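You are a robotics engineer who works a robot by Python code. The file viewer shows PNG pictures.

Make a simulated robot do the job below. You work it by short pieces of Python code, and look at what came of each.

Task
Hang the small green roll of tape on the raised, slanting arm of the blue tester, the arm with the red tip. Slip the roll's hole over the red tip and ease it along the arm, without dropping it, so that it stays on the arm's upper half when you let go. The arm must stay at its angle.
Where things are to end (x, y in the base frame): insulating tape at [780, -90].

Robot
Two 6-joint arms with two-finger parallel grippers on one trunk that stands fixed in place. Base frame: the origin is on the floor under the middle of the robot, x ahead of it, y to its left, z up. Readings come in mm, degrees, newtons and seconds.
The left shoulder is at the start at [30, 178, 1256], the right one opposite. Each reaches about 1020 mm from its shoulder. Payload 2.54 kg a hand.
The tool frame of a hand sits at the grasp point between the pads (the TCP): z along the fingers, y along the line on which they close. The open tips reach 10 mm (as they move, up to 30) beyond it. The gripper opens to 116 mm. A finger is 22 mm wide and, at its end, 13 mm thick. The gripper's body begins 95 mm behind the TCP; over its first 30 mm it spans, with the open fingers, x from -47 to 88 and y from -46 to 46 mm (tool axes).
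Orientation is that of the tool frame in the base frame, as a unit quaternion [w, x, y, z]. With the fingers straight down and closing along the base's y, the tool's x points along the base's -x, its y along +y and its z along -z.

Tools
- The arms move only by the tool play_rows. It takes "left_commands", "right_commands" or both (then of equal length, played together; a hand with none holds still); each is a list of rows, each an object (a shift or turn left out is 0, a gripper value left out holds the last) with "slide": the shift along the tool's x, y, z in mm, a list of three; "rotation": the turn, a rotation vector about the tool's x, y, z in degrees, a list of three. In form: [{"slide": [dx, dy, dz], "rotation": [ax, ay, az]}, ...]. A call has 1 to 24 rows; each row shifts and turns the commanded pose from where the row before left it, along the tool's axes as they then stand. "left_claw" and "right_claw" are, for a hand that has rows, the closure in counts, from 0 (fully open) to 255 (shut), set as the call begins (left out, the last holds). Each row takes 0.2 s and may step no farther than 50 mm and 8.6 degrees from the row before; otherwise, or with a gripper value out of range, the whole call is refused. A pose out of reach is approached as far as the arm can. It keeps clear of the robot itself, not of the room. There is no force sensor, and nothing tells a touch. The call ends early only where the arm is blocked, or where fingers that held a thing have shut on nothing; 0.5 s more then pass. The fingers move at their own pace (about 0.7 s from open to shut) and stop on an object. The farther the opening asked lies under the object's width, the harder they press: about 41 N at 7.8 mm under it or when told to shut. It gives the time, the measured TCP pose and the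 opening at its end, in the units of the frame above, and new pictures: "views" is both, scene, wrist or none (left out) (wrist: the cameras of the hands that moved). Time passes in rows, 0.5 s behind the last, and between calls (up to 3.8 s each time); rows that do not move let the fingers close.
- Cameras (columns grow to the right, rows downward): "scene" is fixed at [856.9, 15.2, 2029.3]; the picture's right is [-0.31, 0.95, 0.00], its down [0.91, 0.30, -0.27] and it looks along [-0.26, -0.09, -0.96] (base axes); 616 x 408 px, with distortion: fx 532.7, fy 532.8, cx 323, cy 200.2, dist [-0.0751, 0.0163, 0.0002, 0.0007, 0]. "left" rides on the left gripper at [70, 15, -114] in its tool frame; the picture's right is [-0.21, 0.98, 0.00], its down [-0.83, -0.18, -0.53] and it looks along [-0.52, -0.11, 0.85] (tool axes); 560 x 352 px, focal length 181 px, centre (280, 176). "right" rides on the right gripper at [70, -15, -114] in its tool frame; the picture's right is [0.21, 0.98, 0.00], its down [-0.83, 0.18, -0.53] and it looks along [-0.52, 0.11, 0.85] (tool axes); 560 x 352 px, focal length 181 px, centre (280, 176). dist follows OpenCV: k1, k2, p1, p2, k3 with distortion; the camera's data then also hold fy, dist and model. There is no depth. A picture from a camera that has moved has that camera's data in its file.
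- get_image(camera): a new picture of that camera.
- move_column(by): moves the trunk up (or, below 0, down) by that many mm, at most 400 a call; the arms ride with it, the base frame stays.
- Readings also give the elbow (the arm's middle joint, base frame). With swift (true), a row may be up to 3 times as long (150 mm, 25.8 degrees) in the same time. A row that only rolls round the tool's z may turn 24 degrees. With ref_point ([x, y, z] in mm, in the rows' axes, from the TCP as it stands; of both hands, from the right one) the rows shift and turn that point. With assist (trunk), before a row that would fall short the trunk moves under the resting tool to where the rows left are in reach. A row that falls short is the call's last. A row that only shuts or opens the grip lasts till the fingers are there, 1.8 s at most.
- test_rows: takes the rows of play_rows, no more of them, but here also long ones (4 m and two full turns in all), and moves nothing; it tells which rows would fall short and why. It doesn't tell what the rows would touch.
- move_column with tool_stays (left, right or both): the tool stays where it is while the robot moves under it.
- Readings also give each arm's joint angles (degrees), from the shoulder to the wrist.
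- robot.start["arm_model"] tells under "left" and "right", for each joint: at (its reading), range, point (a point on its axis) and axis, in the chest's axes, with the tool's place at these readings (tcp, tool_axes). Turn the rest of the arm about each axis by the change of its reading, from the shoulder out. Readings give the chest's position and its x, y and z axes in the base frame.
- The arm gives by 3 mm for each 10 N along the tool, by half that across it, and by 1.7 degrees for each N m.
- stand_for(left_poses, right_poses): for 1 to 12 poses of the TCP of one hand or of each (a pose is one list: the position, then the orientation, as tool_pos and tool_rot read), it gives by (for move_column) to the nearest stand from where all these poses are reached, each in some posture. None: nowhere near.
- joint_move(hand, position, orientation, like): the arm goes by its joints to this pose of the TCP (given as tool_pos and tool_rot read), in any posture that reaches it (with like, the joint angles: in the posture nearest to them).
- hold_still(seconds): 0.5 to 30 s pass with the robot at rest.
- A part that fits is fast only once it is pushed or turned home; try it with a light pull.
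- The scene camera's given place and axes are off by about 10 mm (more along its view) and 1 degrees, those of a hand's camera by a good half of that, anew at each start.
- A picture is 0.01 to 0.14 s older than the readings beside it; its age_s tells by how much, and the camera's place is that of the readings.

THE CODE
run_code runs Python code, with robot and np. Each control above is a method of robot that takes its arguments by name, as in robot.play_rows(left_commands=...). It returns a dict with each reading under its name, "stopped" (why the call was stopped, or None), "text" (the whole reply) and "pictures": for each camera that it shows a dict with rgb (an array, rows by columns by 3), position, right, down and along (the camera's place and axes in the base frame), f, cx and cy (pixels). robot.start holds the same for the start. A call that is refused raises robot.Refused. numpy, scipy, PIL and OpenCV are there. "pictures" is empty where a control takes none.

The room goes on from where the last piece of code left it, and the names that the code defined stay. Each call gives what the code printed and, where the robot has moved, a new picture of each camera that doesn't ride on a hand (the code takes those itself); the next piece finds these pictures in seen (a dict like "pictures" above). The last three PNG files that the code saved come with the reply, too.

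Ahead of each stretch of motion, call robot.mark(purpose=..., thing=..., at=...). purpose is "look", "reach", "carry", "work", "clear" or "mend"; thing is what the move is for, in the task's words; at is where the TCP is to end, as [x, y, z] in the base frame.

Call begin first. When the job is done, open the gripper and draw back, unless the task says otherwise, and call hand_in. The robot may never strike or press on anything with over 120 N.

Request:
begin()

```text
The code runs in /workdir/runs/start0.
time: 0.0
left_tool_pos: [452.2, 74.4, 1135.5]
left_tool_rot: [0.0, 0.0, 1.0, -0.001]
left_opening: 116.0
left_joint angles: [-13.6, 14.4, 0.0, 131.7, 0.0, 89.9, 13.6]
left_elbow: [113.6, 156.8, 1596.5]
right_tool_pos: [510.5, -307.0, 1168.5]
right_tool_rot: [-0.001, 0.0, 1.0, 0.0]
right_opening: 115.8
right_joint angles: [15.0, 19.3, 0.0, 122.3, 0.0, 89.9, -15.0]
right_elbow: [143.0, -208.7, 1590.9]
trunk travel left (down, up): [-304.0, 236.0]
chest position: [3.9, 0.1, 1254.9]
chest axes: [[1.0, -0.0002, -0.0026], [0.0002, 1.0, 0.0006], [0.0026, -0.0006, 1.0]]
at 0 s; pictures: scene
```

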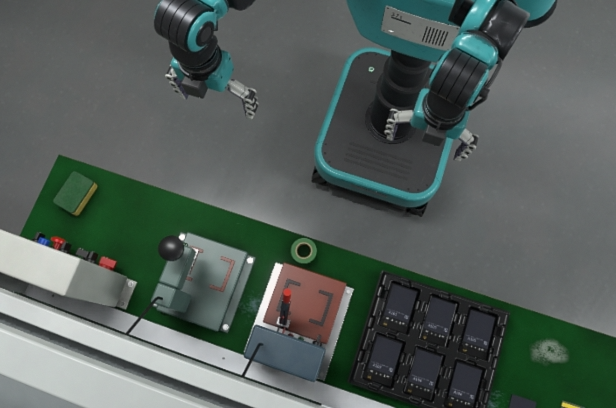

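```python
from PIL import Image
import cv2, json
print(robot.start.keys())
print(robot.start['text'])
print(robot.start['arm_model'])
P={}
for c in ['scene','left','right']:
    r=robot.get_image(camera=c)
    P[c]=r['pictures'][c]
    print(c,{k:v for k,v in P[c].items() if k!='rgb'})
im=Image.fromarray(P['scene']['rgb'])
im.crop((220,210,380,400)).resize((960,1140),Image.BICUBIC).save('a.png')
Image.fromarray(P['left']['rgb']).resize((1120,704),Image.BICUBIC).save('l.png')
Image.fromarray(P['right']['rgb']).resize((1120,704),Image.BICUBIC).save('r.png')
```

```text
dict_keys(['stopped', 'text', 'time', 'left_tool_pos', 'left_tool_rot', 'left_opening', 'left_joint angles', 'left_elbow', 'right_tool_pos', 'right_tool_rot', 'right_opening', 'right_joint angles', 'right_elbow', 'trunk travel left (down, up)', 'chest position', 'chest axes', 'pictures', 'arm_model'])
time: 0.0
left_tool_pos: [452.2, 74.4, 1135.5]
left_tool_rot: [0.0, 0.0, 1.0, -0.001]
left_opening: 116.0
left_joint angles: [-13.6, 14.4, 0.0, 131.7, 0.0, 89.9, 13.6]
left_elbow: [113.6, 156.8, 1596.5]
right_tool_pos: [510.5, -307.0, 1168.5]
right_tool_rot: [-0.001, 0.0, 1.0, 0.0]
right_opening: 115.8
right_joint angles: [15.0, 19.3, 0.0, 122.3, 0.0, 89.9, -15.0]
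right_elbow: [143.0, -208.7, 1590.9]
trunk travel left (down, up): [-304.0, 236.0]
chest position: [3.9, 0.1, 1254.9]
chest axes: [[1.0, -0.0002, -0.0026], [0.0002, 1.0, 0.0006], [0.0026, -0.0006, 1.0]]
{'left': {'at': [-13.64, 14.39, 0.0, 131.67, -0.03, 89.89, 13.64], 'range': [[-129.0, 129.0], [-52.0, 84.0], [0.0, 0.0], [28.0, 167.0], [-164.0, 164.0], [-115.0, 115.0], [-172.0, 172.0]], 'point': [[27.2, 178.8, -162.5], [26.8, 178.9, 1.3], [52.1, 172.7, 104.1], [111.3, 158.4, 344.0], [348.8, 100.7, 127.6], [446.0, 77.1, 127.9], [446.3, 77.1, 62.9]], 'axis': [[-0.0026, 0.0006, 1.0], [0.0, 0.0, 0.0], [0.0, 0.0, 0.0], [0.0, 0.0, 0.0], [-0.9718, 0.2359, -0.0026], [0.2359, 0.9718, 0.0005], [-0.0045, 0.0006, 1.0]], 'slides': [False, False, False, False, False, False, False], 'tcp': [447.1, 77.0, -117.1], 'tool_axes': [[-1.0, 0.0002, -0.0045], [0.0002, 1.0, -0.0006], [0.0045, -0.0006, -1.0]]}, 'right': {'at': [15.0, 19.27, 0.0, 122.27, 0.02, 89.91, -14.99], 'range': [[-129.0, 129.0], [-52.0, 84.0], [0.0, 0.0], [28.0, 167.0], [-164.0, 164.0], [-115.0, 115.0], [-172.0, 172.0]], 'point': [[27.2, -177.5, -162.3], [26.8, -177.4, 1.5], [60.4, -186.4, 101.7], [138.7, -207.4, 335.6], [405.7, -278.9, 162.1], [502.3, -304.8, 162.3], [502.6, -304.8, 97.3]], 'axis': [[0.0026, -0.0006, -1.0], [0.0, 0.0, 0.0], [0.0, 0.0, 0.0], [0.0, 0.0, 0.0], [0.9659, -0.2588, 0.0026], [0.2588, 0.9659, 0.0004], [0.0042, -0.0007, -1.0]], 'slides': [False, False, False, False, False, False, False], 'tcp': [503.3, -304.9, -82.7], 'tool_axes': [[-1.0, 0.0002, -0.0042], [0.0002, 1.0, -0.0007], [0.0042, -0.0007, -1.0]]}}
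scene {'position': array([ 856.9,   15.2, 2029.3]), 'right': array([-0.3103,  0.9507,  0.    ]), 'down': array([ 0.9142,  0.2984, -0.2742]), 'along': array([-0.2607, -0.0851, -0.9617]), 'f': 532.7, 'cx': 323.0, 'cy': 200.2, 'fy': 532.8, 'dist': array([-0.0751,  0.0163,  0.0002,  0.0007,  0.    ]), 'model': 'radial', 'age_s': 0.025}
left {'position': array([ 383.4,   91.8, 1248.6]), 'right': array([2.161e-01, 9.764e-01, 4.000e-04]), 'down': array([ 0.8255, -0.1829,  0.5339]), 'along': array([ 0.5214, -0.115 , -0.8456]), 'f': 180.6, 'cx': 280.0, 'cy': 176.0, 'age_s': 0.051}
right {'position': array([ 438.9, -322.4, 1283.1]), 'right': array([-2.145e-01,  9.767e-01,  5.000e-04]), 'down': array([0.8262, 0.1812, 0.5334]), 'along': array([ 0.5209,  0.1149, -0.8459]), 'f': 180.6, 'cx': 280.0, 'cy': 176.0, 'age_s': 0.051}
at 0 s; pictures: a.png, l.png, r.png
```

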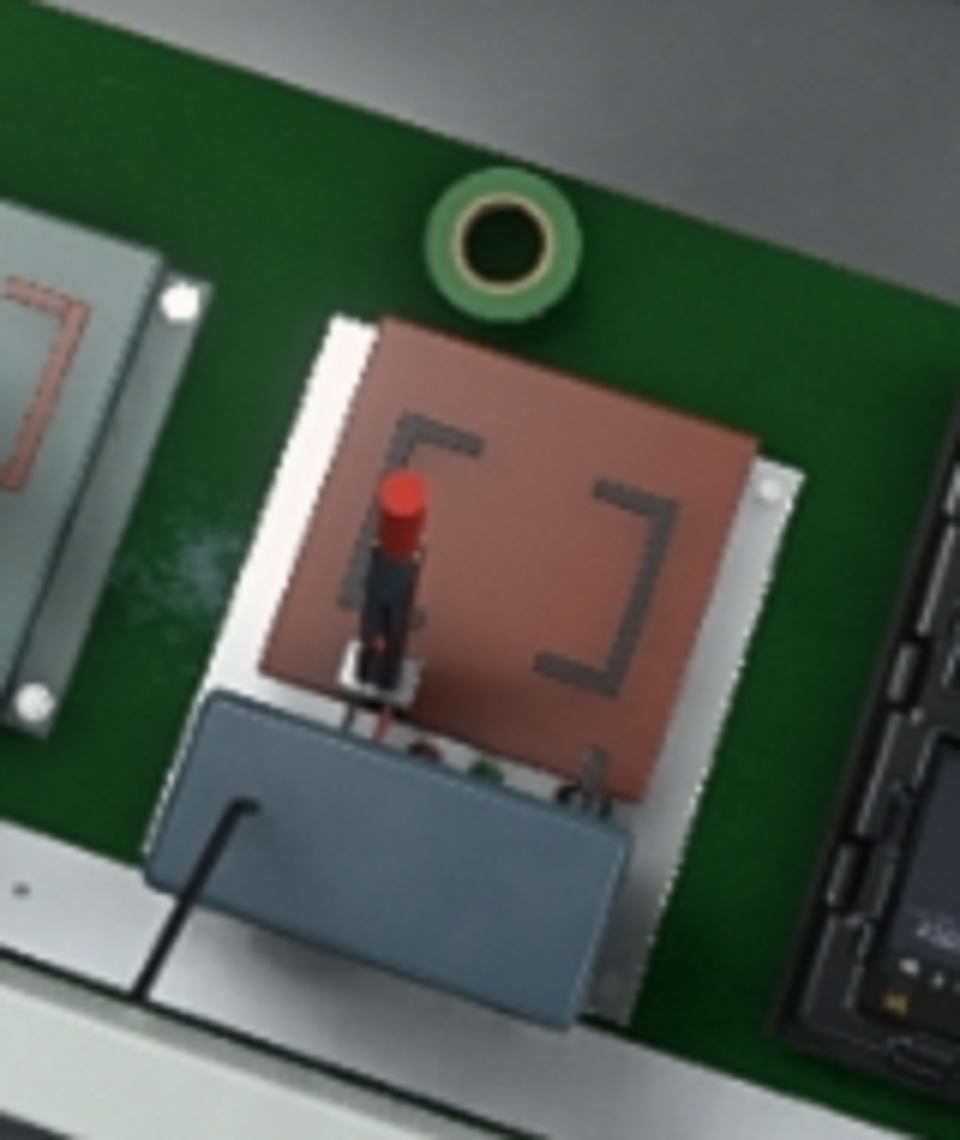

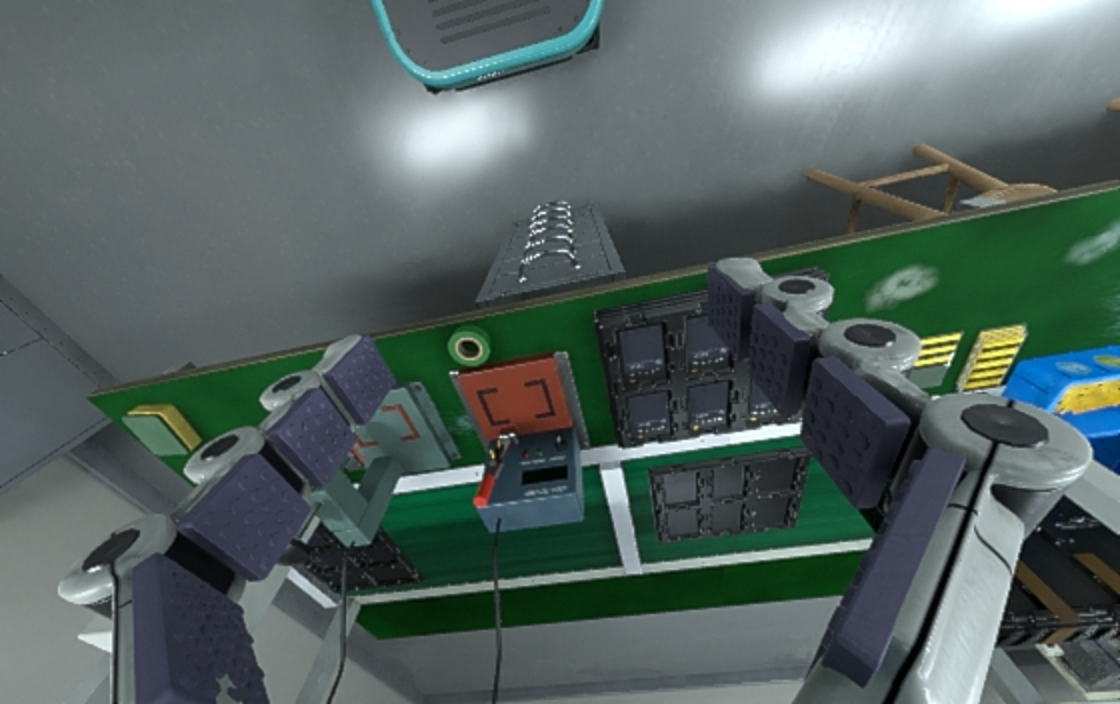

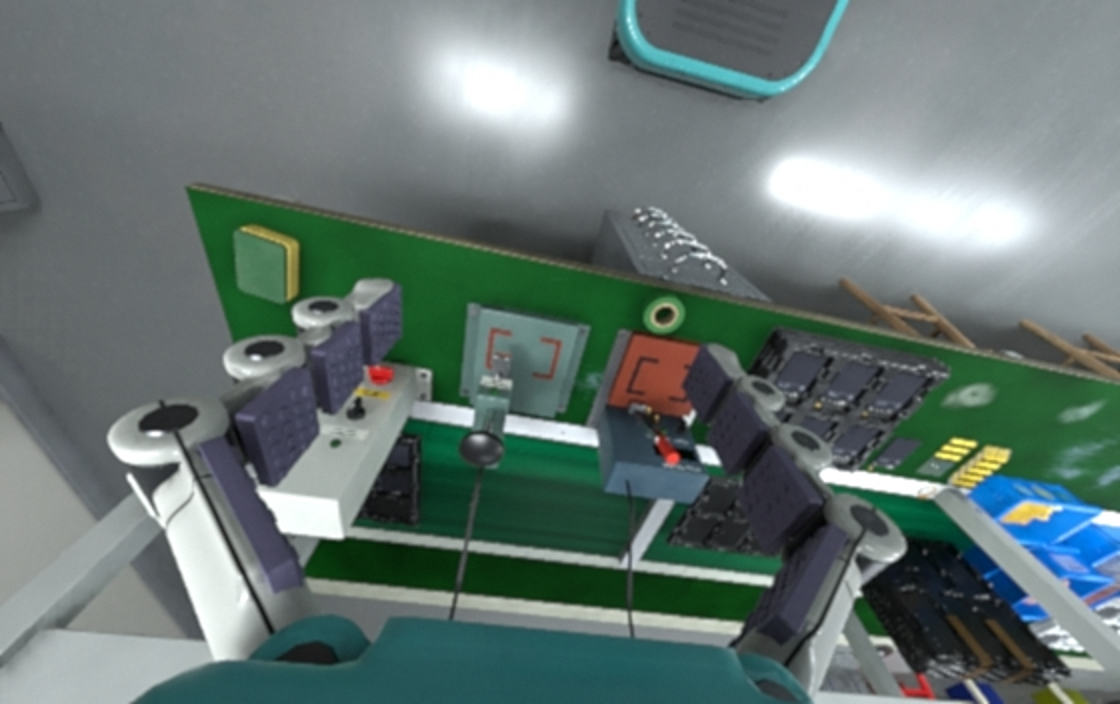

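```python
def crop(p,box,s,name,grid=True):
    im=Image.fromarray(p['rgb'] if isinstance(p,dict) else p).crop(box)
    im=np.array(im.resize((im.width*s,im.height*s),Image.BICUBIC))
    if grid:
        st=10
        for u in range((box[0]//st+1)*st,box[2],st):
            x=int((u-box[0]+0.5)*s); cv2.line(im,(x,0),(x,8),(255,255,0),1); cv2.putText(im,str(u),(x-12,20),0,0.4,(255,255,0),1)
        for v in range((box[1]//st+1)*st,box[3],st):
            y=int((v-box[1]+0.5)*s); cv2.line(im,(0,y),(8,y),(255,255,0),1); cv2.putText(im,str(v),(10,y+4),0,0.4,(255,255,0),1)
    Image.fromarray(im).save(name)
def avg(c,n=6):
    ps=[robot.get_image(camera=c)['pictures'][c] for i in range(n)]
    p=dict(ps[-1]); p['rgb']=np.mean([q['rgb'] for q in ps],0).round().astype(np.uint8); return p
P={c:avg(c) for c in ['scene','left','right']}
crop(P['left'],(210,155,310,275),10,'l.png')
crop(P['right'],(280,140,380,260),10,'r.png')
crop(P['scene'],(250,225,350,345),10,'a.png')
```

```text
at 0 s; pictures: l.png, r.png, a.png
```

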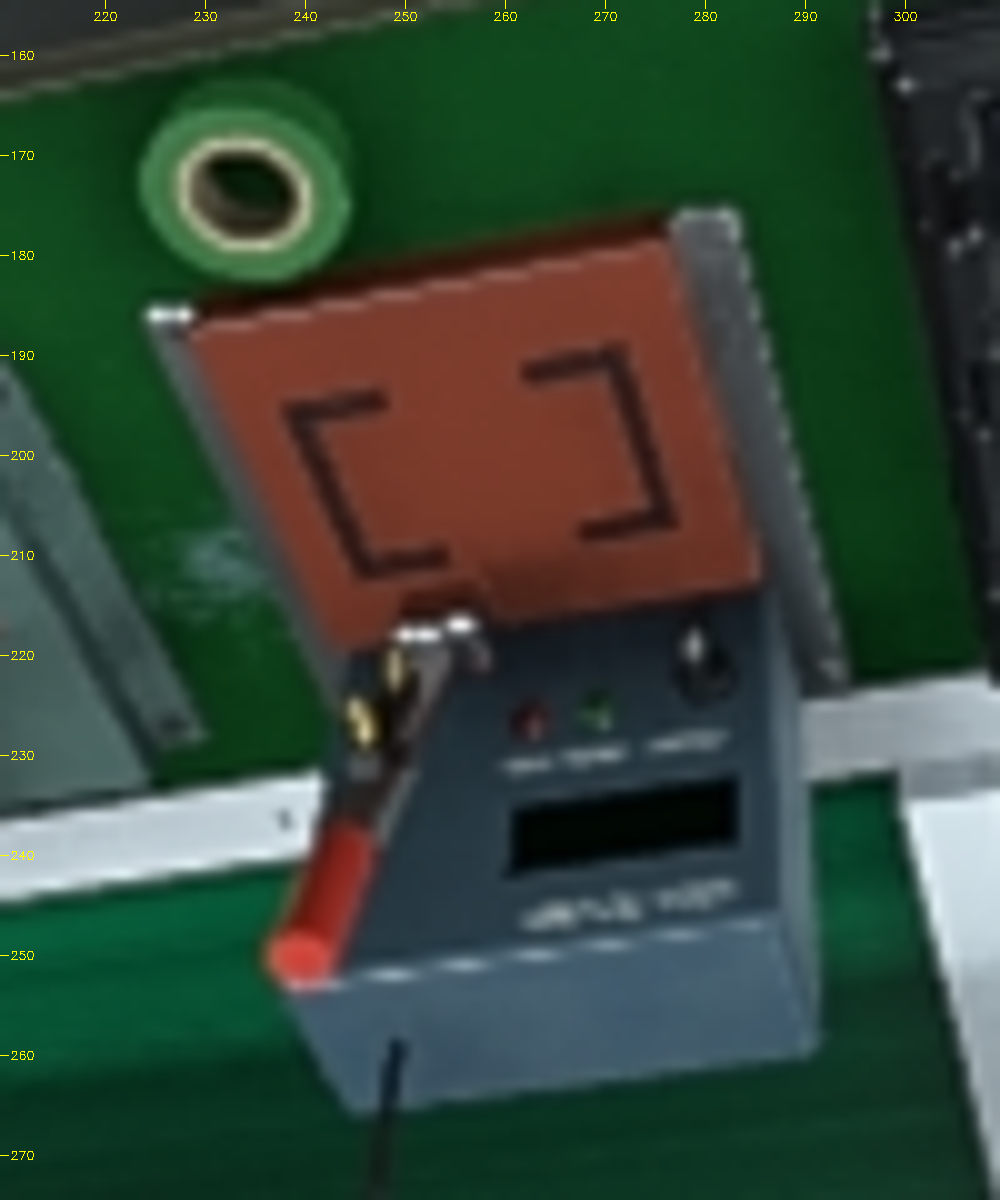

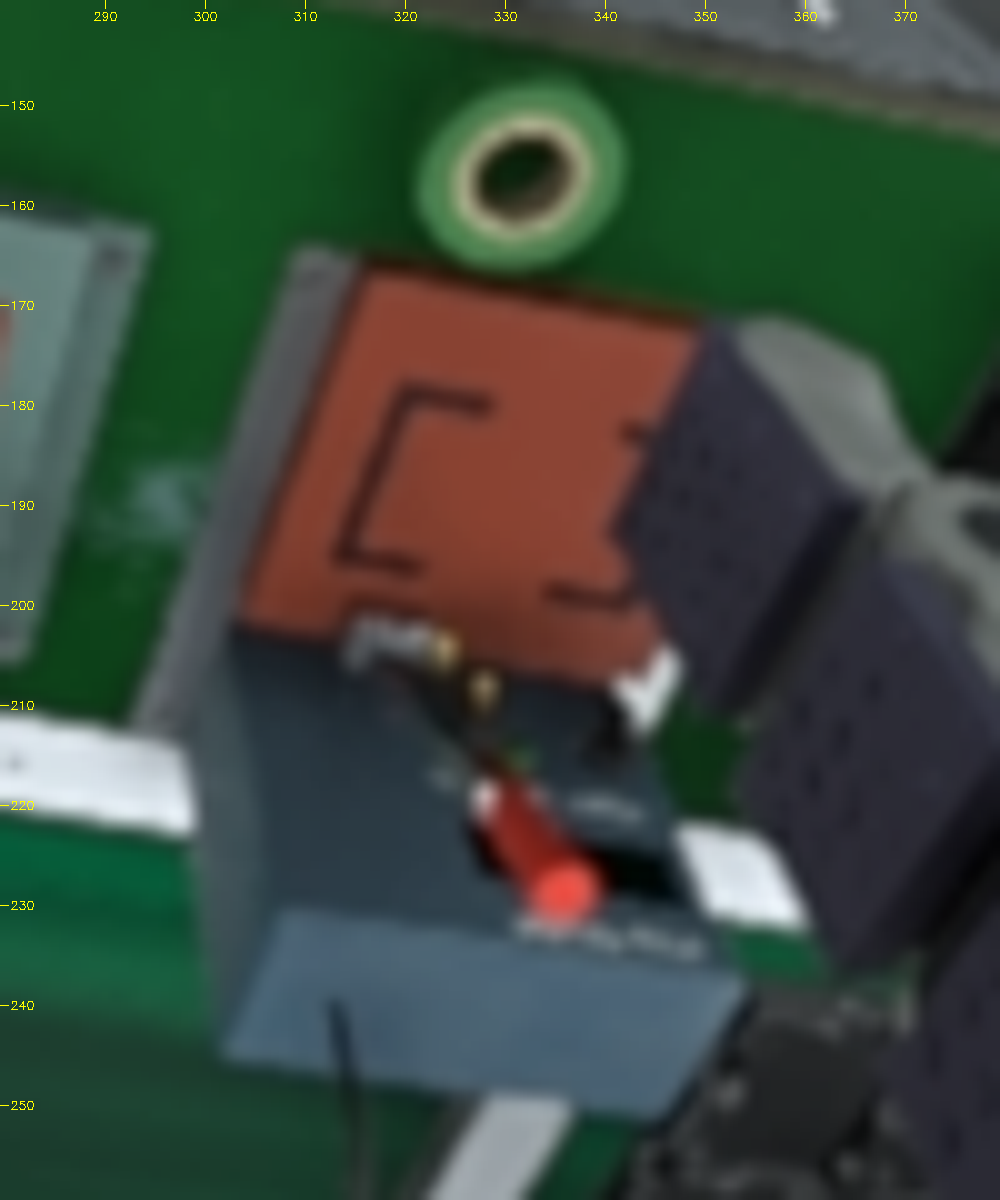

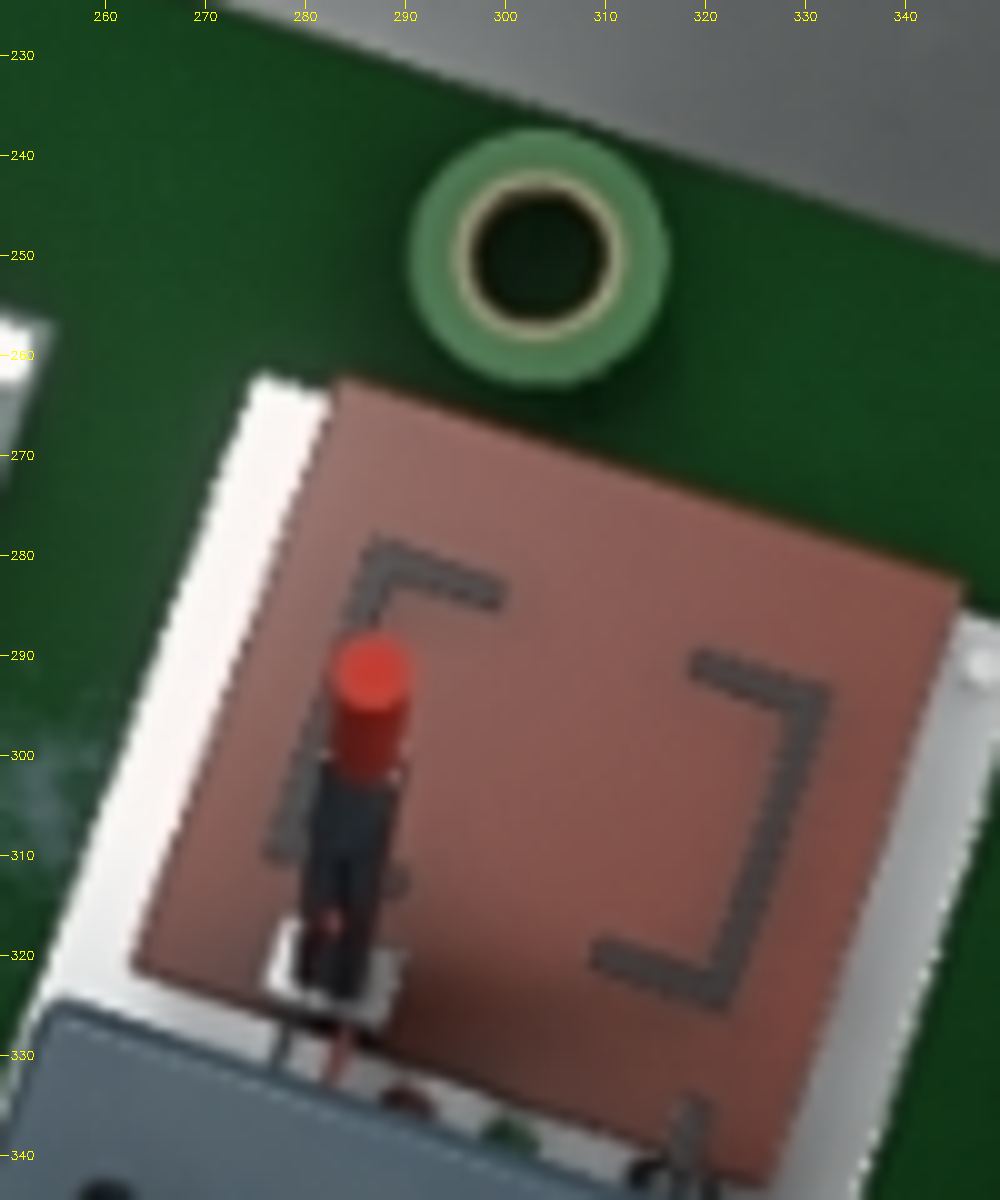

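```python
from scipy.spatial.transform import Rotation as Rot
from scipy.optimize import least_squares
np.set_printoptions(precision=2,suppress=True,linewidth=160)
def camR(p): 
    M=np.array([p['right'],p['down'],p['along']]).T
    U,S,V=np.linalg.svd(M); return U@V
def proj(p,X,corr=None):
    R=camR(p); t=np.array(p['position'],float)
    if corr is not None:
        t=t+R@corr[:3]; R=R@Rot.from_rotvec(np.radians(corr[3:6])).as_matrix()
    c=(np.atleast_2d(X)-t)@R
    x=c[:,0]/c[:,2]; y=c[:,1]/c[:,2]
    if 'dist' in p:
        k1,k2,p1,p2,k3=p['dist']; r2=x*x+y*y; d=1+k1*r2+k2*r2**2+k3*r2**3
        x,y=x*d+2*p1*x*y+p2*(r2+2*x*x), y*d+p1*(r2+2*y*y)+2*p2*x*y
    return np.stack([p['f']*x+p['cx'],p.get('fy',p['f'])*y+p['cy']],1)
def ray(p,uv,corr=None):
    R=camR(p); t=np.array(p['position'],float)
    if corr is not None:
        t=t+R@corr[:3]; R=R@Rot.from_rotvec(np.radians(corr[3:6])).as_matrix()
    K=np.array([[p['f'],0,p['cx']],[0,p.get('fy',p['f']),p['cy']],[0,0,1]])
    xy=cv2.undistortPoints(np.array([[uv]],float),K,np.array(p.get('dist',np.zeros(5)),float))[0,0]
    d=R@np.array([xy[0],xy[1],1]); return t,d/np.linalg.norm(d)
def tri(rs):
    A=sum(np.eye(3)-np.outer(d,d) for o,d in rs); b=sum((np.eye(3)-np.outer(d,d))@o for o,d in rs)
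    X=np.linalg.solve(A,b); return X,[np.linalg.norm(np.cross(X-o,d)) for o,d in rs]
def px(box,s,x,y): return (box[0]+x/s-0.5,box[1]+y/s-0.5)
L=lambda x,y:px((210,155),10,x,y); R_=lambda x,y:px((280,140),10,x,y); S=lambda x,y:px((250,225),10,x,y); S6=lambda x,y:px((220,210),6,x,y)
obs={
'roll':dict(left=L(245,194),right=R_(522,177),scene=S(539,256)),
'tip':dict(left=L(300,958),right=R_(563,892),scene=S(372,672)),
'pl_nr':dict(left=L(190,333),right=R_(366,268),scene=S(340,375)),
'pl_nl':dict(left=L(668,238),scene=S(966,582)),
'pl_fl':dict(left=L(762,578),scene=S(770,1188)),
'pl_fr':dict(right=R_(238,622),scene=S(131,965)),
'br_nr':dict(left=L(293,413),right=R_(410,393),scene=S(380,557)),
'br_fr':dict(left=L(367,570),right=R_(345,555),scene=S(283,845)),
'br_nl':dict(left=L(615,357),scene=S(812,700)),
'br_fl':dict(left=L(665,520),scene=S(712,990)),
'bx_nr':dict(left=L(283,990),right=R_(285,908),scene=S6(212,690)),
'bx_nl':dict(left=L(775,922),right=R_(750,980),scene=S6(632,828)),
'bx_fl':dict(left=L(820,1050),right=R_(665,1118),scene=S6(570,1030)),
'bx_fr':dict(left=L(352,1115),right=R_(222,1055),scene=S6(145,880)),
'cable':dict(left=L(398,1043),right=R_(336,1003),scene=S6(252,805)),
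'redbase':dict(left=L(345,840),right=R_(505,805),scene=S(362,755)),
'pivot':dict(left=L(435,640),right=R_(385,640),scene=S(332,980)),
}
for k,o in obs.items():
    X,e=tri([ray(P[c],uv) for c,uv in o.items()]); print(k,X,np.array(e))
Image.fromarray(P['scene']['rgb']).resize((1232,816),Image.BICUBIC).save('a.png')
```

```text
roll [ 646.98 -107.85  768.26] [7.28 4.92 5.44]
tip [768.89 -96.58 953.32] [5.15 2.7  6.52]
pl_nr [ 690.14 -144.15  769.45] [4.81 3.82 5.82]
pl_nl [689.35  15.31 763.05] [3.09 3.09]
pl_fl [837.14  15.04 766.44] [2.28 2.28]
pl_fr [ 838.49 -142.65  775.86] [4.91 4.91]
br_nr [ 727.65 -119.23  775.92] [7.15 4.61 4.96]
br_fr [ 798.76 -118.32  775.93] [5.24 3.81 4.32]
br_nl [727.57 -11.1  769.04] [3.44 3.44]
br_fl [798.75 -11.7  770.87] [2.5 2.5]
bx_nr [ 849.21 -141.67  900.64] [4.21 1.77 5.65]
bx_nl [849.29  12.81 900.8 ] [2.27 1.61 3.65]
bx_fl [919.02  13.8  900.52] [2.56 2.25 3.33]
bx_fr [ 917.04 -141.83  902.45] [3.91 2.83 5.84]
cable [ 882.02 -114.73  903.58] [4.01 2.9  5.21]
redbase [782.15 -96.81 907.63] [5.63 3.59 5.91]
pivot [824.01 -97.67 789.04] [6.19 2.93 5.76]
at 0 s; pictures: a.png
```

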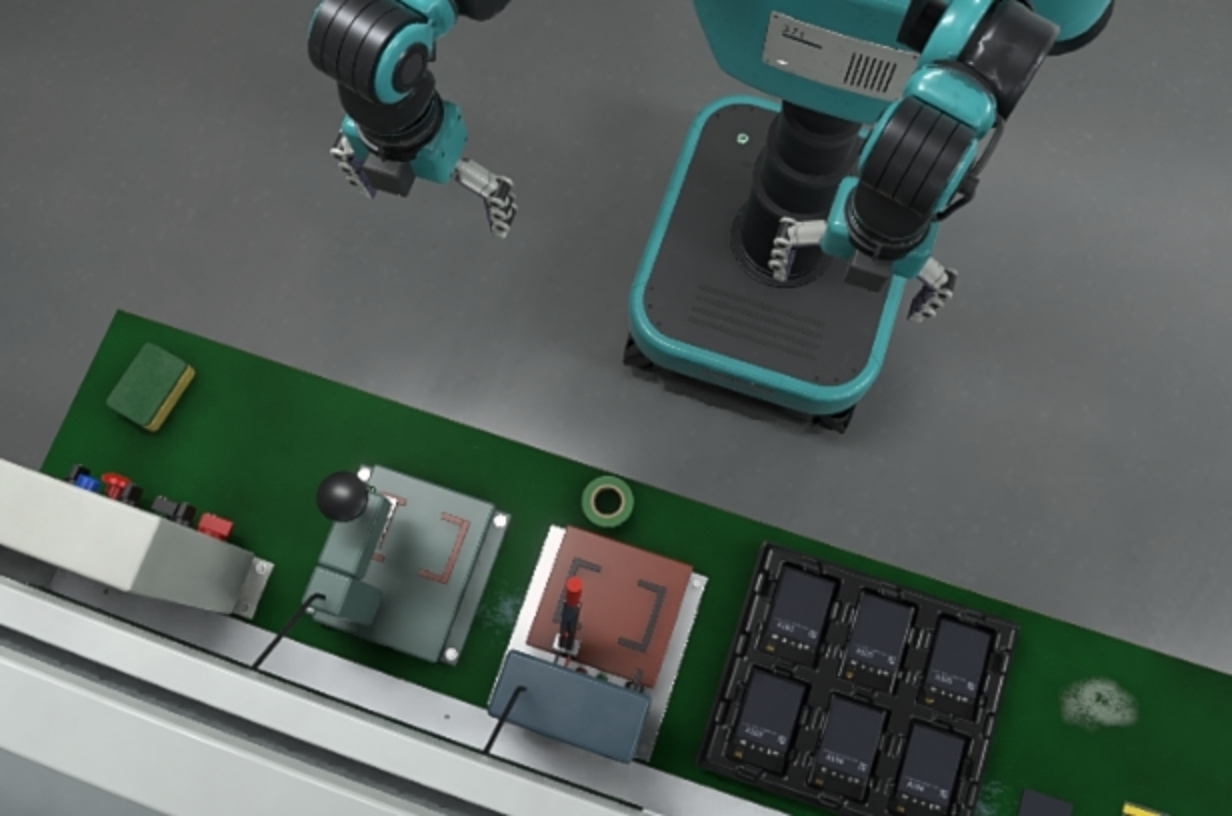

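```python
views={c:(c,P[c]) for c in P}   # view name -> (camera, picture)
def BA(obs,views,flat=(),sig=None,verbose=True):
    names=[k for k in obs if len(obs[k])>=2]; cams=['scene','left','right']
    X0=np.array([tri([ray(views[v][1],uv) for v,uv in obs[k].items()])[0] for k in names])
    pri={'scene':np.array([8,8,14,.7,.7,.7]),'left':np.array([4,4,6,.45,.45,.45]),'right':np.array([4,4,6,.45,.45,.45])}
    def f(x):
        C={c:x[6*i:6*i+6] for i,c in enumerate(cams)}; X=x[18:].reshape(-1,3); r=[]
        for i,k in enumerate(names):
            for v,uv in obs[k].items():
                c,p=views[v]; r+=list((proj(p,X[i],C[c])[0]-uv)/(sig or {}).get(k,0.4))
        for c in cams: r+=list(C[c]/pri[c])
        for g in flat:
            z=np.array([X[names.index(k),2] for k in g if k in names]); r+=list((z-z.mean())/0.3)
        return np.array(r)
    s=least_squares(f,np.r_[np.zeros(18),X0.ravel()],loss='soft_l1',f_scale=2)
    cov=np.linalg.inv(s.jac.T@s.jac); sd=np.sqrt(np.diag(cov))
    C={c:s.x[6*i:6*i+6] for i,c in enumerate(cams)}; X=dict(zip(names,s.x[18:].reshape(-1,3)))
    if verbose:
        for i,c in enumerate(cams): print(c,C[c],sd[6*i:6*i+6])
        for i,k in enumerate(names): print(k,X[k],sd[18+3*i:21+3*i],{v:round(float(np.linalg.norm(proj(views[v][1],X[k],C[views[v][0]])[0]-uv)),1) for v,uv in obs[k].items()})
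    return C,X
flat=[[k for k in obs if k[:2] in('pl','br')],[k for k in obs if k[:2]=='bx']]
sig={'redbase':1.2,'pivot':1.5}
C,X=BA(obs,views,flat,sig)
def onz(p,uv,z,corr=None):
    o,d=ray(p,uv,corr); return o+d*(z-o[2])/d[2]
z=X['roll'][2]
for a,b in [((407,256),(671,256)),((539,127),(539,387)),((470,256),(610,256))]:
    print('diam',np.linalg.norm(onz(P['scene'],S(*a),z,C['scene'])-onz(P['scene'],S(*b),z,C['scene'])))
for z in (900,1200,1500,1800): print('shelf edge',z,onz(P['scene'],(130,336),z,C['scene']),onz(P['scene'],(300,397),z,C['scene']))
def q2R(q): return Rot.from_quat([q[1],q[2],q[3],q[0]])
def R2q(R): q=R.as_quat(); return [q[3],q[0],q[1],q[2]]
Rdown=q2R([0,0,1,0])
def rows_from(p0,R0,poses):
    rows=[]; p=np.array(p0,float); R=R0
    for q,Q in poses:
        rows.append({'slide':[float(v) for v in R.inv().apply(np.array(q)-p)],'rotation':[float(v) for v in np.degrees((R.inv()*Q).as_rotvec())]}); p=np.array(q,float); R=Q
    return rows
st=robot.start
Rt=Rot.from_euler('y',-18,degrees=True)*Rdown; print(Rt.as_matrix())
for h in ['left','right']:
    rows=rows_from(st[h+'_tool_pos'],q2R(st[h+'_tool_rot']),[((647,-108,880),Rdown),((647,-108,778),Rdown),((660,-105,950),Rdown),((752,-97,1005),Rt),((785,-97,905),Rt)])
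    print(h,robot.test_rows(**{h+'_commands':rows})['text'])
```

```text
scene [ -6.57  -6.98 -11.08   0.1    0.11  -0.5 ] [ 6.09  6.98 11.73  0.37  0.29  0.38]
left [ 0.76  1.5   9.87 -0.11  0.   -0.24] [3.6  3.51 5.37 0.35 0.34 0.3 ]
right [ 2.33 -1.21 -4.13  0.37  0.12  0.03] [3.86 3.42 5.09 0.35 0.35 0.31]
roll [ 642.62 -107.74  774.21] [5.41 3.92 9.21] {'left': 0.2, 'right': 0.2, 'scene': 0.0}
tip [764.65 -95.94 954.4 ] [5.91 3.71 6.7 ] {'left': 0.2, 'right': 0.2, 'scene': 0.3}
pl_nr [ 685.46 -143.37  776.83] [5.76 4.05 9.08] {'left': 0.6, 'right': 0.9, 'scene': 0.1}
pl_nl [684.41  14.32 776.86] [5.81 4.22 9.08] {'left': 0.4, 'scene': 0.2}
pl_fl [831.67  14.4  776.84] [7.18 4.49 9.08] {'left': 0.8, 'scene': 0.3}
pl_fr [ 832.26 -143.41  776.91] [7.17 4.31 9.08] {'right': 0.5, 'scene': 0.3}
br_nr [ 723.86 -119.16  776.98] [6.09 4.05 9.08] {'left': 0.3, 'right': 0.8, 'scene': 0.2}
br_fr [ 794.79 -118.03  776.96] [6.78 4.17 9.08] {'left': 0.1, 'right': 0.5, 'scene': 0.3}
br_nl [723.14 -11.82 776.92] [6.12 4.17 9.08] {'left': 0.2, 'scene': 0.1}
br_fl [794.16 -12.46 776.91] [6.79 4.3  9.08] {'left': 0.3, 'scene': 0.2}
bx_nr [ 845.94 -140.91  901.52] [6.9  4.04 7.55] {'left': 0.3, 'right': 0.8, 'scene': 0.1}
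bx_nl [843.89  12.94 901.61] [6.89 4.24 7.55] {'left': 0.6, 'right': 0.2, 'scene': 0.1}
bx_fl [913.87  14.17 901.52] [7.67 4.42 7.56] {'left': 0.4, 'right': 0.1, 'scene': 0.1}
bx_fr [ 914.24 -140.84  901.57] [7.66 4.22 7.55] {'left': 0.2, 'right': 0.1, 'scene': 0.1}
cable [ 878.49 -113.94  903.52] [7.24 4.07 7.54] {'left': 0.1, 'right': 0.1, 'scene': 0.0}
redbase [777.84 -96.15 909.08] [6.49 4.18 7.89] {'left': 0.5, 'right': 0.4, 'scene': 0.1}
pivot [819.95 -96.78 791.03] [ 7.58  4.87 10.63] {'left': 0.7, 'right': 0.3, 'scene': 0.4}
diam 63.70018189647018
diam 63.61395100010618
diam 33.77923518569616
shelf edge 900 [ 954.56 -382.32  900.  ] [953.04  -3.8  900.  ]
shelf edge 1200 [ 928.52 -279.82 1200.  ] [ 927.4    -0.75 1200.  ]
shelf edge 1500 [ 902.48 -177.32 1500.  ] [ 901.76    2.3  1500.  ]
shelf edge 1800 [ 876.44  -74.82 1800.  ] [ 876.12    5.35 1800.  ]
[[-0.95  0.    0.31]
 [ 0.    1.    0.  ]
 [-0.31  0.   -0.95]]
left left hand would fall short: row 2 (row 2: joint 2 at its end (1 is at the shoulder); short by 36.0 mm and 0.0 degrees; another posture of the arm reaches the last pose; with assist the robot looks for a place from which the rows are in reach)
right every row is in reach
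at 0 s; pictures: scene
```

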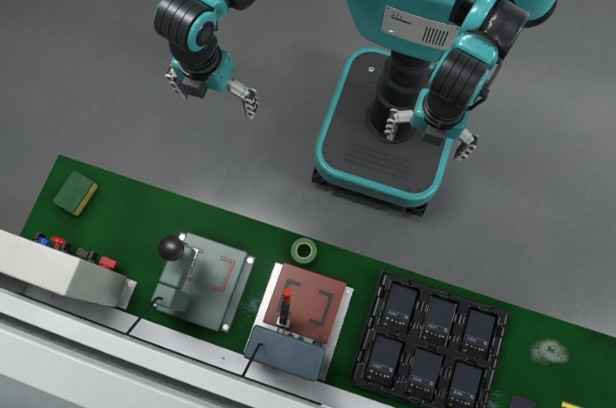

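```python
from scipy.spatial.transform import Slerp
from scipy.interpolate import CubicSpline
state={'r':robot.start}
def cur(): r=state['r']; return np.array(r['right_tool_pos'],float),q2R(r['right_tool_rot'])
def ease(n):
    t=(np.arange(n)+.5)/n; v=np.minimum(1,np.minimum(t,1-t)/0.3); s=np.cumsum(v); return s/s[-1]
def bez(pts,s):
    pts=[np.array(p,float) for p in pts]
    while len(pts)>1: pts=[(1-s)*a+s*b for a,b in zip(pts[:-1],pts[1:])]
    return pts[0]
def path(ctrl,R1,n):
    p0,R0=cur(); sl=Slerp([0,1],Rot.concatenate([R0,R1]))
    u=np.linspace(0,1,400); pts=np.array([bez([p0]+list(ctrl),s) for s in u]); l=np.r_[0,np.cumsum(np.linalg.norm(np.diff(pts,axis=0),axis=1))]; l/=l[-1]
    return [(bez([p0]+list(ctrl),np.interp(s,l,u)),sl(min(s,1))) for s in ease(n)]
def play(poses,claw=None):
    p0,R0=cur(); kw={'right_commands':rows_from(p0,R0,poses)}
    if claw is not None: kw['right_claw']=claw
    r=robot.play_rows(**kw); state['r']=r
    print(r['stopped'],'t',r['time'],r['right_tool_pos'],r['right_tool_rot'],r['right_opening'],r['right_joint angles'],r['chest position'])
    return r
print(robot.test_rows(right_commands=rows_from(*cur(),[((650,-100,765),Rdown)]))['text'])
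robot.mark(purpose='reach',thing='small green roll of tape',at=[644,-108,782])
poses0={'right':cur()}
play(path([(585,-200,1100),(620,-148,985)],Rdown,10),claw=65)
P['A']=avg('right'); views['A']=('right',P['A']); poses0['A']=cur()
Image.fromarray(P['A']['rgb']).resize((1120,704),Image.BICUBIC).save('r.png')
for k in X: print(k,proj(P['A'],X[k],C['right'])[0])
```

```text
right hand would fall short: row 1 (row 1: joint 2 at its end (1 is at the shoulder); short by 6.0 mm and 0.0 degrees; the last pose is in reach with the trunk moved by -50.0 mm; with assist the robot looks for a place from which the rows are in reach)
None t 3.3 [617.7, -146.1, 987.1] [-0.001, 0.0, 1.0, 0.0] 86.2 [-3.1, 50.4, 0.0, 139.2, 0.0, 89.9, 3.2] [3.5, 0.4, 1255.3]
roll [296.31 131.1 ]
tip [292.07 260.4 ]
pl_nr [272.96 148.82]
pl_nl [348.83 163.62]
pl_fl [324.3  215.43]
pl_fr [260.84 205.3 ]
br_nr [280.83 168.03]
br_fr [274.54 194.78]
br_nl [329.98 177.04]
br_fl [318.88 202.14]
bx_nr [255.12 256.81]
bx_nl [335.32 266.51]
bx_fl [323.51 285.56]
bx_fr [250.26 277.26]
cable [266.54 269.77]
redbase [288.19 239.26]
pivot [281.32 208.66]
at 3 s; pictures: scene, r.png
```

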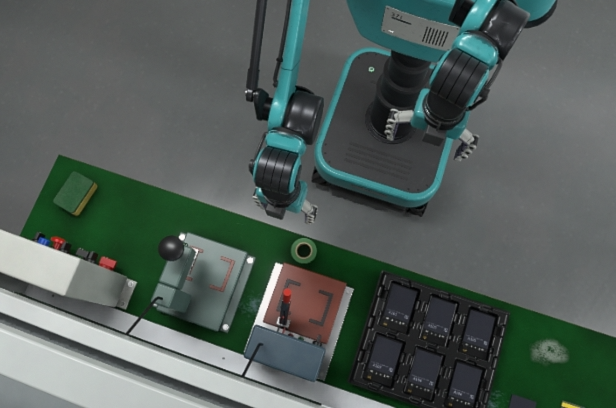

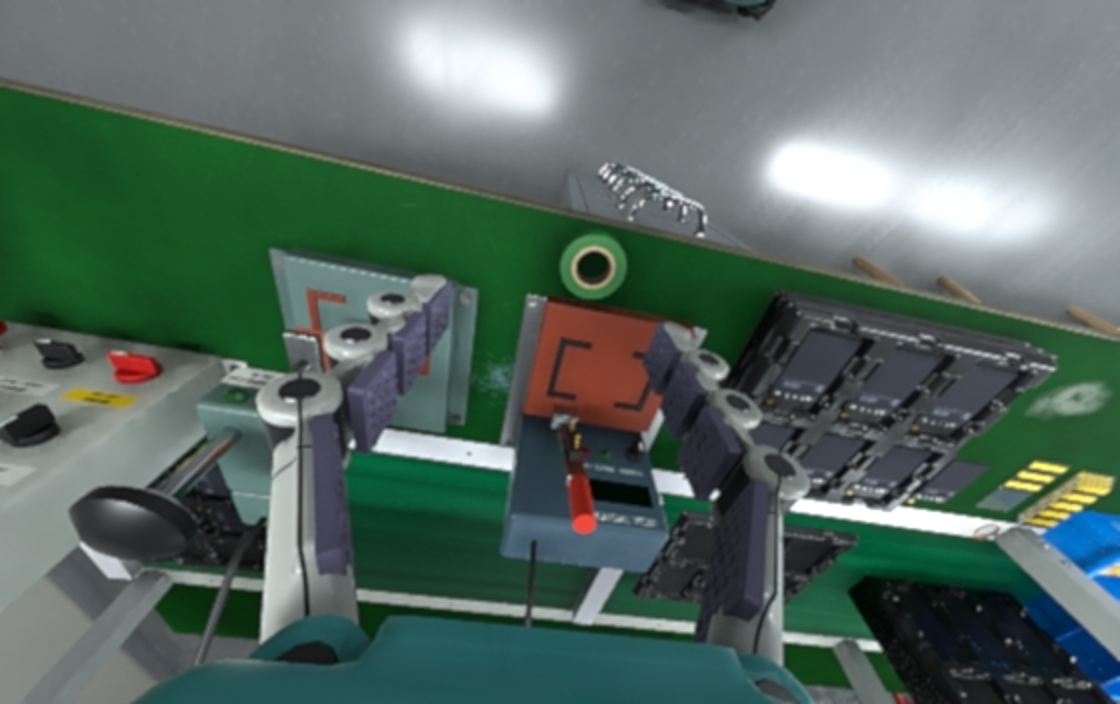

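```python
r=robot.get_image(camera='right'); print(r['text']); print({k:v for k,v in r['pictures']['right'].items() if k!='rgb'}); print({k:v for k,v in P['A'].items() if k!='rgb'})
P['A']=avg('right'); views['A']=('right',P['A'])
p0,R0=poses0['right']
tc=R0.inv().apply(P['right']['position']-p0); Rc=R0.as_matrix().T@camR(P['right']); print(tc,Rc)
def tool_from(p):
    R=camR(p)@Rc.T; return p['position']-R@tc,Rot.from_matrix(R)
print(tool_from(P['A'])[0],R2q(tool_from(P['A'])[1]))
crop(P['A'],(245,105,355,215),10,'a.png')
crop(P['A'],(245,195,345,295),11,'b.png')
```

```text
taken
{'position': array([ 549.7, -163.1, 1100.1]), 'right': array([-0.21,  0.98,  0.  ]), 'down': array([0.83, 0.18, 0.53]), 'along': array([ 0.52,  0.12, -0.85]), 'f': 180.6, 'cx': 280.0, 'cy': 176.0, 'age_s': 0.045}
{'position': array([ 549.7, -163.1, 1100.1]), 'right': array([-0.21,  0.98,  0.  ]), 'down': array([0.83, 0.18, 0.53]), 'along': array([ 0.52,  0.12, -0.85]), 'f': 180.6, 'cx': 280.0, 'cy': 176.0, 'age_s': 0.045}
[  71.83  -15.4  -114.46] [[ 0.21 -0.83 -0.52]
 [ 0.98  0.18  0.11]
 [-0.   -0.54  0.84]]
[ 621.13 -147.54  985.42] [np.float64(-0.001758656041929732), np.float64(0.0002552681797383417), np.float64(0.9999980478366977), np.float64(0.0008638807072020177)]
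at 3 s; pictures: a.png, b.png
```

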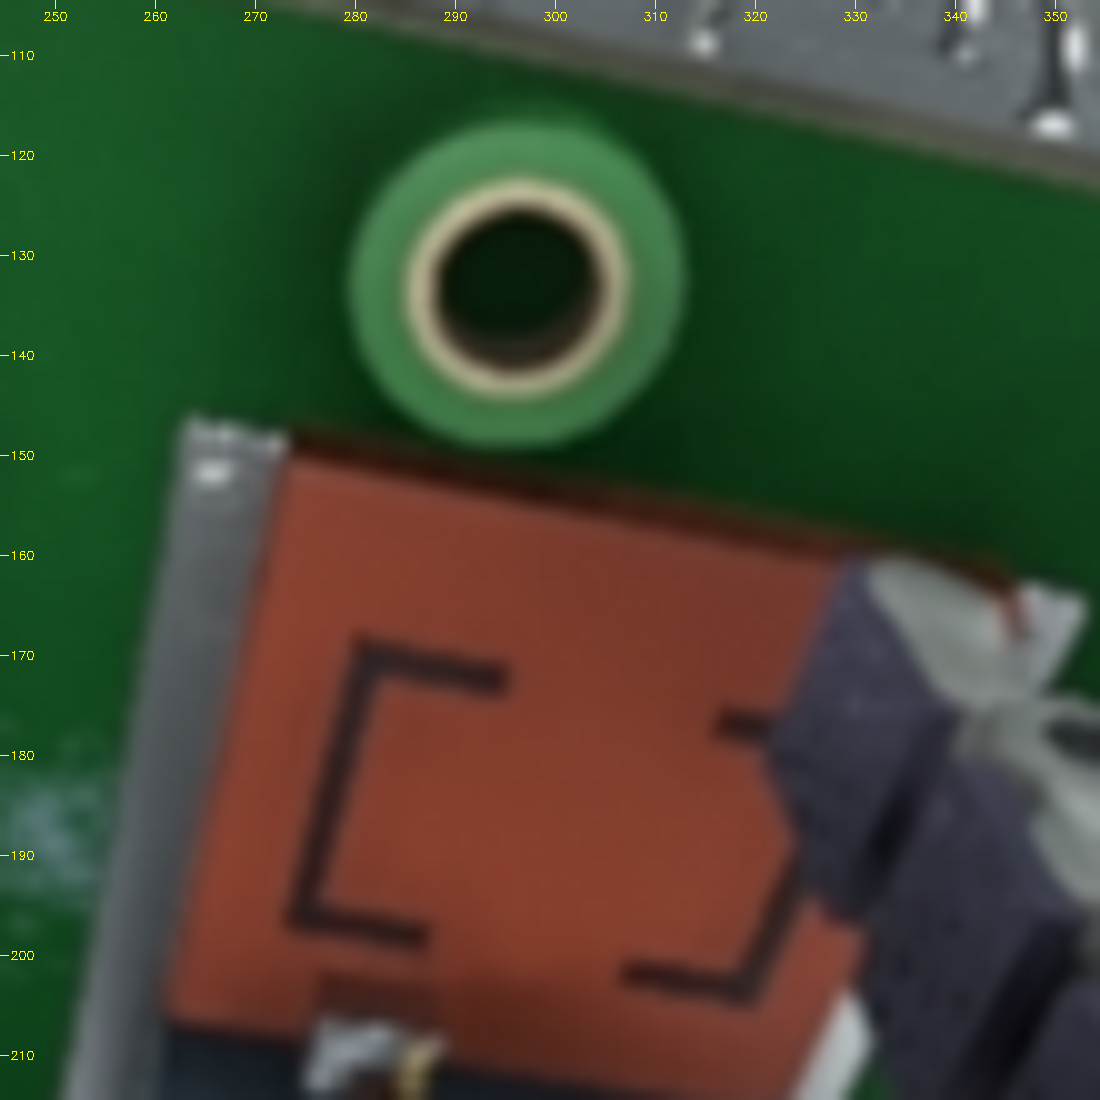

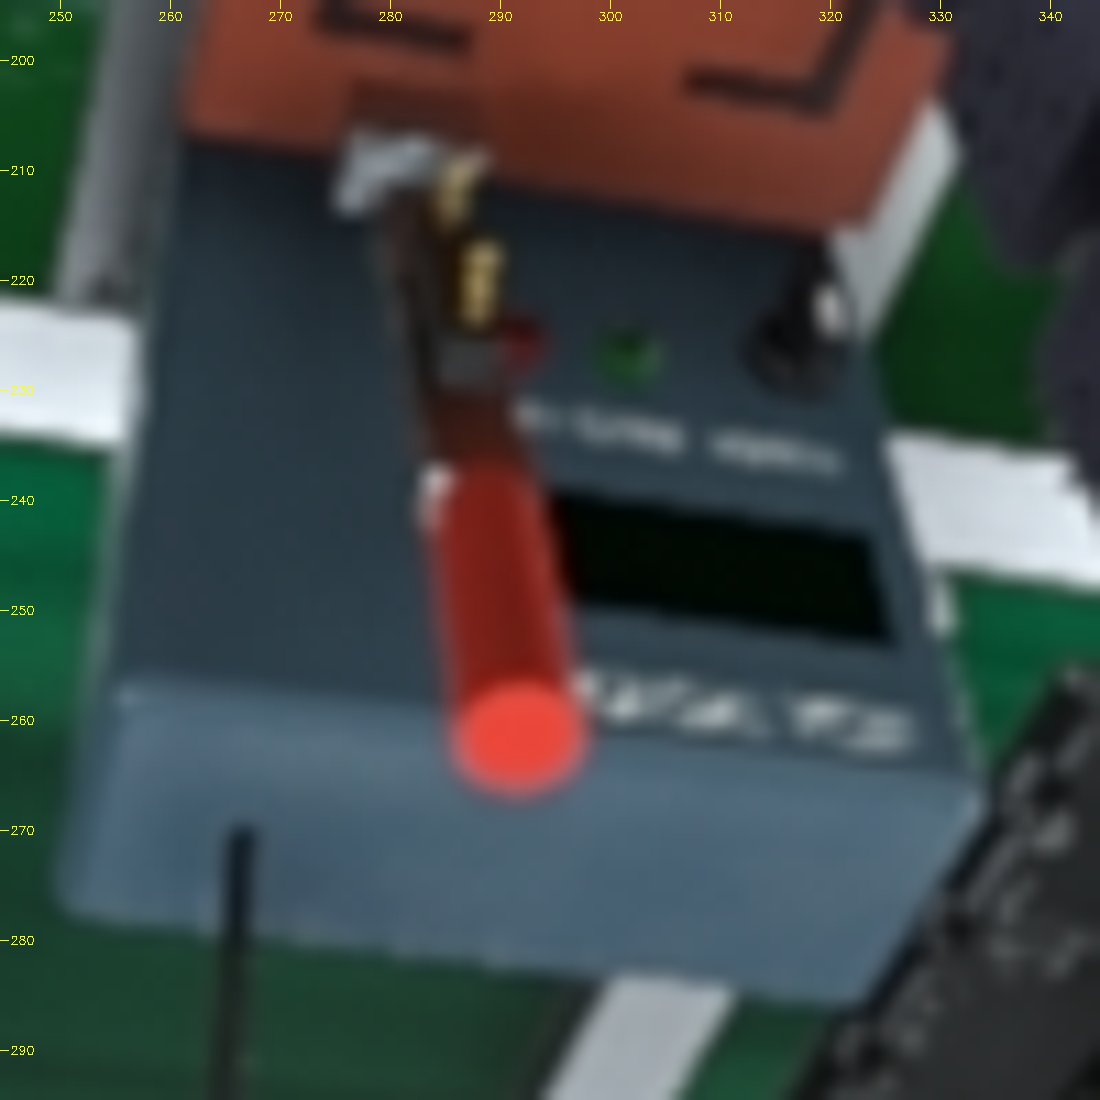

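```python
Aa=lambda x,y:px((245,105),10,x,y); Ab=lambda x,y:px((245,195),11,x,y)
for k,uv in dict(roll=Aa(518,287),pl_nr=Aa(288,458),br_nr=Aa(367,655),br_fr=Aa(301,913),br_fl=Aa(745,992),tip=Ab(519,738),bx_nr=Ab(118,688),bx_nl=Ab(985,792),bx_fl=Ab(858,1005),bx_fr=Ab(52,908),cable=Ab(242,832)).items(): obs[k]['A']=uv
obs['g1tip']=dict(left=L(355,700),right=R_(487,675),A=Ab(485,247))
obs['g1base']=dict(left=L(367,748),right=R_(483,705),A=Ab(477,322))
obs['g2tip']=dict(left=L(392,645),right=R_(445,632),A=Ab(460,160))
obs['g2base']=dict(left=L(400,685),right=R_(440,668),A=Ab(450,222))
obs['blocktop']=dict(left=L(365,768),A=Ab(470,362))
obs['redbase']['A']=Ab(482,500)
for k in ['g1tip','g1base','g2tip','g2base','blocktop']: sig[k]=0.8
C,X=BA(obs,views,flat,sig)
crop(P['A'],(160,125,250,235),10,'a.png')
crop(P['A'],(310,150,400,260),10,'b.png')
crop(P['right'],(110,130,210,250),10,'c.png')
```

```text
scene [ -8.48  -8.36 -18.99  -0.19   0.17  -0.07] [5.88 7.05 9.03 0.34 0.26 0.31]
left [ 1.9   3.08 12.53 -0.34  0.04  0.1 ] [3.33 3.46 5.41 0.3  0.3  0.27]
right [ 2.27 -3.34 -4.49 -0.04 -0.23  0.18] [3.3  3.47 5.29 0.17 0.15 0.25]
roll [ 648.13 -108.12  770.82] [4.43 3.41 6.01] {'left': 0.1, 'right': 0.2, 'scene': 0.1, 'A': 0.2}
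tip [769.89 -97.01 953.09] [4.44 3.31 5.11] {'left': 0.3, 'right': 0.2, 'scene': 0.2, 'A': 0.1}
pl_nr [ 690.53 -144.07  774.44] [4.53 3.49 5.86] {'left': 0.7, 'right': 1.2, 'scene': 0.2, 'A': 0.1}
pl_nl [690.89  14.6  774.5 ] [4.58 3.43 5.86] {'left': 0.4, 'scene': 0.3}
pl_fl [839.35  13.69 774.48] [5.13 3.57 5.86] {'left': 0.8, 'scene': 0.3}
pl_fr [ 838.74 -145.44  774.55] [5.14 3.7  5.86] {'right': 0.6, 'scene': 0.3}
br_nr [ 730.   -119.75  774.64] [4.67 3.47 5.86] {'left': 0.4, 'right': 0.4, 'scene': 0.4, 'A': 0.4}
br_fr [ 801.13 -119.47  774.58] [4.95 3.52 5.86] {'left': 0.1, 'right': 0.3, 'scene': 0.3, 'A': 0.0}
br_nl [729.72 -11.95 774.56] [4.68 3.44 5.86] {'left': 0.1, 'scene': 0.1}
br_fl [801.6  -12.65 774.61] [4.93 3.44 5.86] {'left': 0.1, 'scene': 0.4, 'A': 0.4}
bx_nr [ 851.87 -142.91  899.56] [4.88 3.53 5.33] {'left': 0.4, 'right': 0.7, 'scene': 0.2, 'A': 0.1}
bx_nl [850.82  11.73 899.57] [4.87 3.37 5.33] {'left': 0.8, 'right': 0.4, 'scene': 0.2, 'A': 0.5}
bx_fl [921.9   12.74 899.64] [5.24 3.47 5.34] {'left': 0.3, 'right': 0.4, 'scene': 0.0, 'A': 0.3}
bx_fr [ 921.05 -144.1   899.63] [5.23 3.65 5.34] {'left': 0.2, 'right': 0.3, 'scene': 0.4, 'A': 0.7}
cable [ 884.89 -115.91  902.1 ] [5.02 3.52 5.36] {'left': 0.2, 'right': 0.2, 'scene': 0.1, 'A': 0.1}
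redbase [783.31 -97.08 906.99] [4.99 3.59 5.73] {'left': 0.5, 'right': 0.4, 'scene': 0.1, 'A': 0.3}
pivot [826.67 -98.3  788.32] [5.85 4.36 8.19] {'left': 0.6, 'right': 0.2, 'scene': 0.3}
g1tip [770.79 -97.61 866.59] [5.49 3.55 6.23] {'left': 0.3, 'right': 0.1, 'A': 0.2}
g1base [780.81 -96.83 873.45] [5.57 3.56 6.18] {'left': 0.5, 'right': 1.0, 'A': 0.2}
g2tip [786.85 -97.05 828.76] [5.81 3.64 6.7 ] {'left': 0.1, 'right': 0.2, 'A': 0.2}
g2base [796.69 -96.83 835.41] [5.89 3.64 6.64] {'left': 0.3, 'right': 0.2, 'A': 0.2}
blocktop [784.42 -97.26 879.33] [6.01 3.57 6.4 ] {'left': 0.1, 'A': 0.1}
at 3 s; pictures: a.png, b.png, c.png
```

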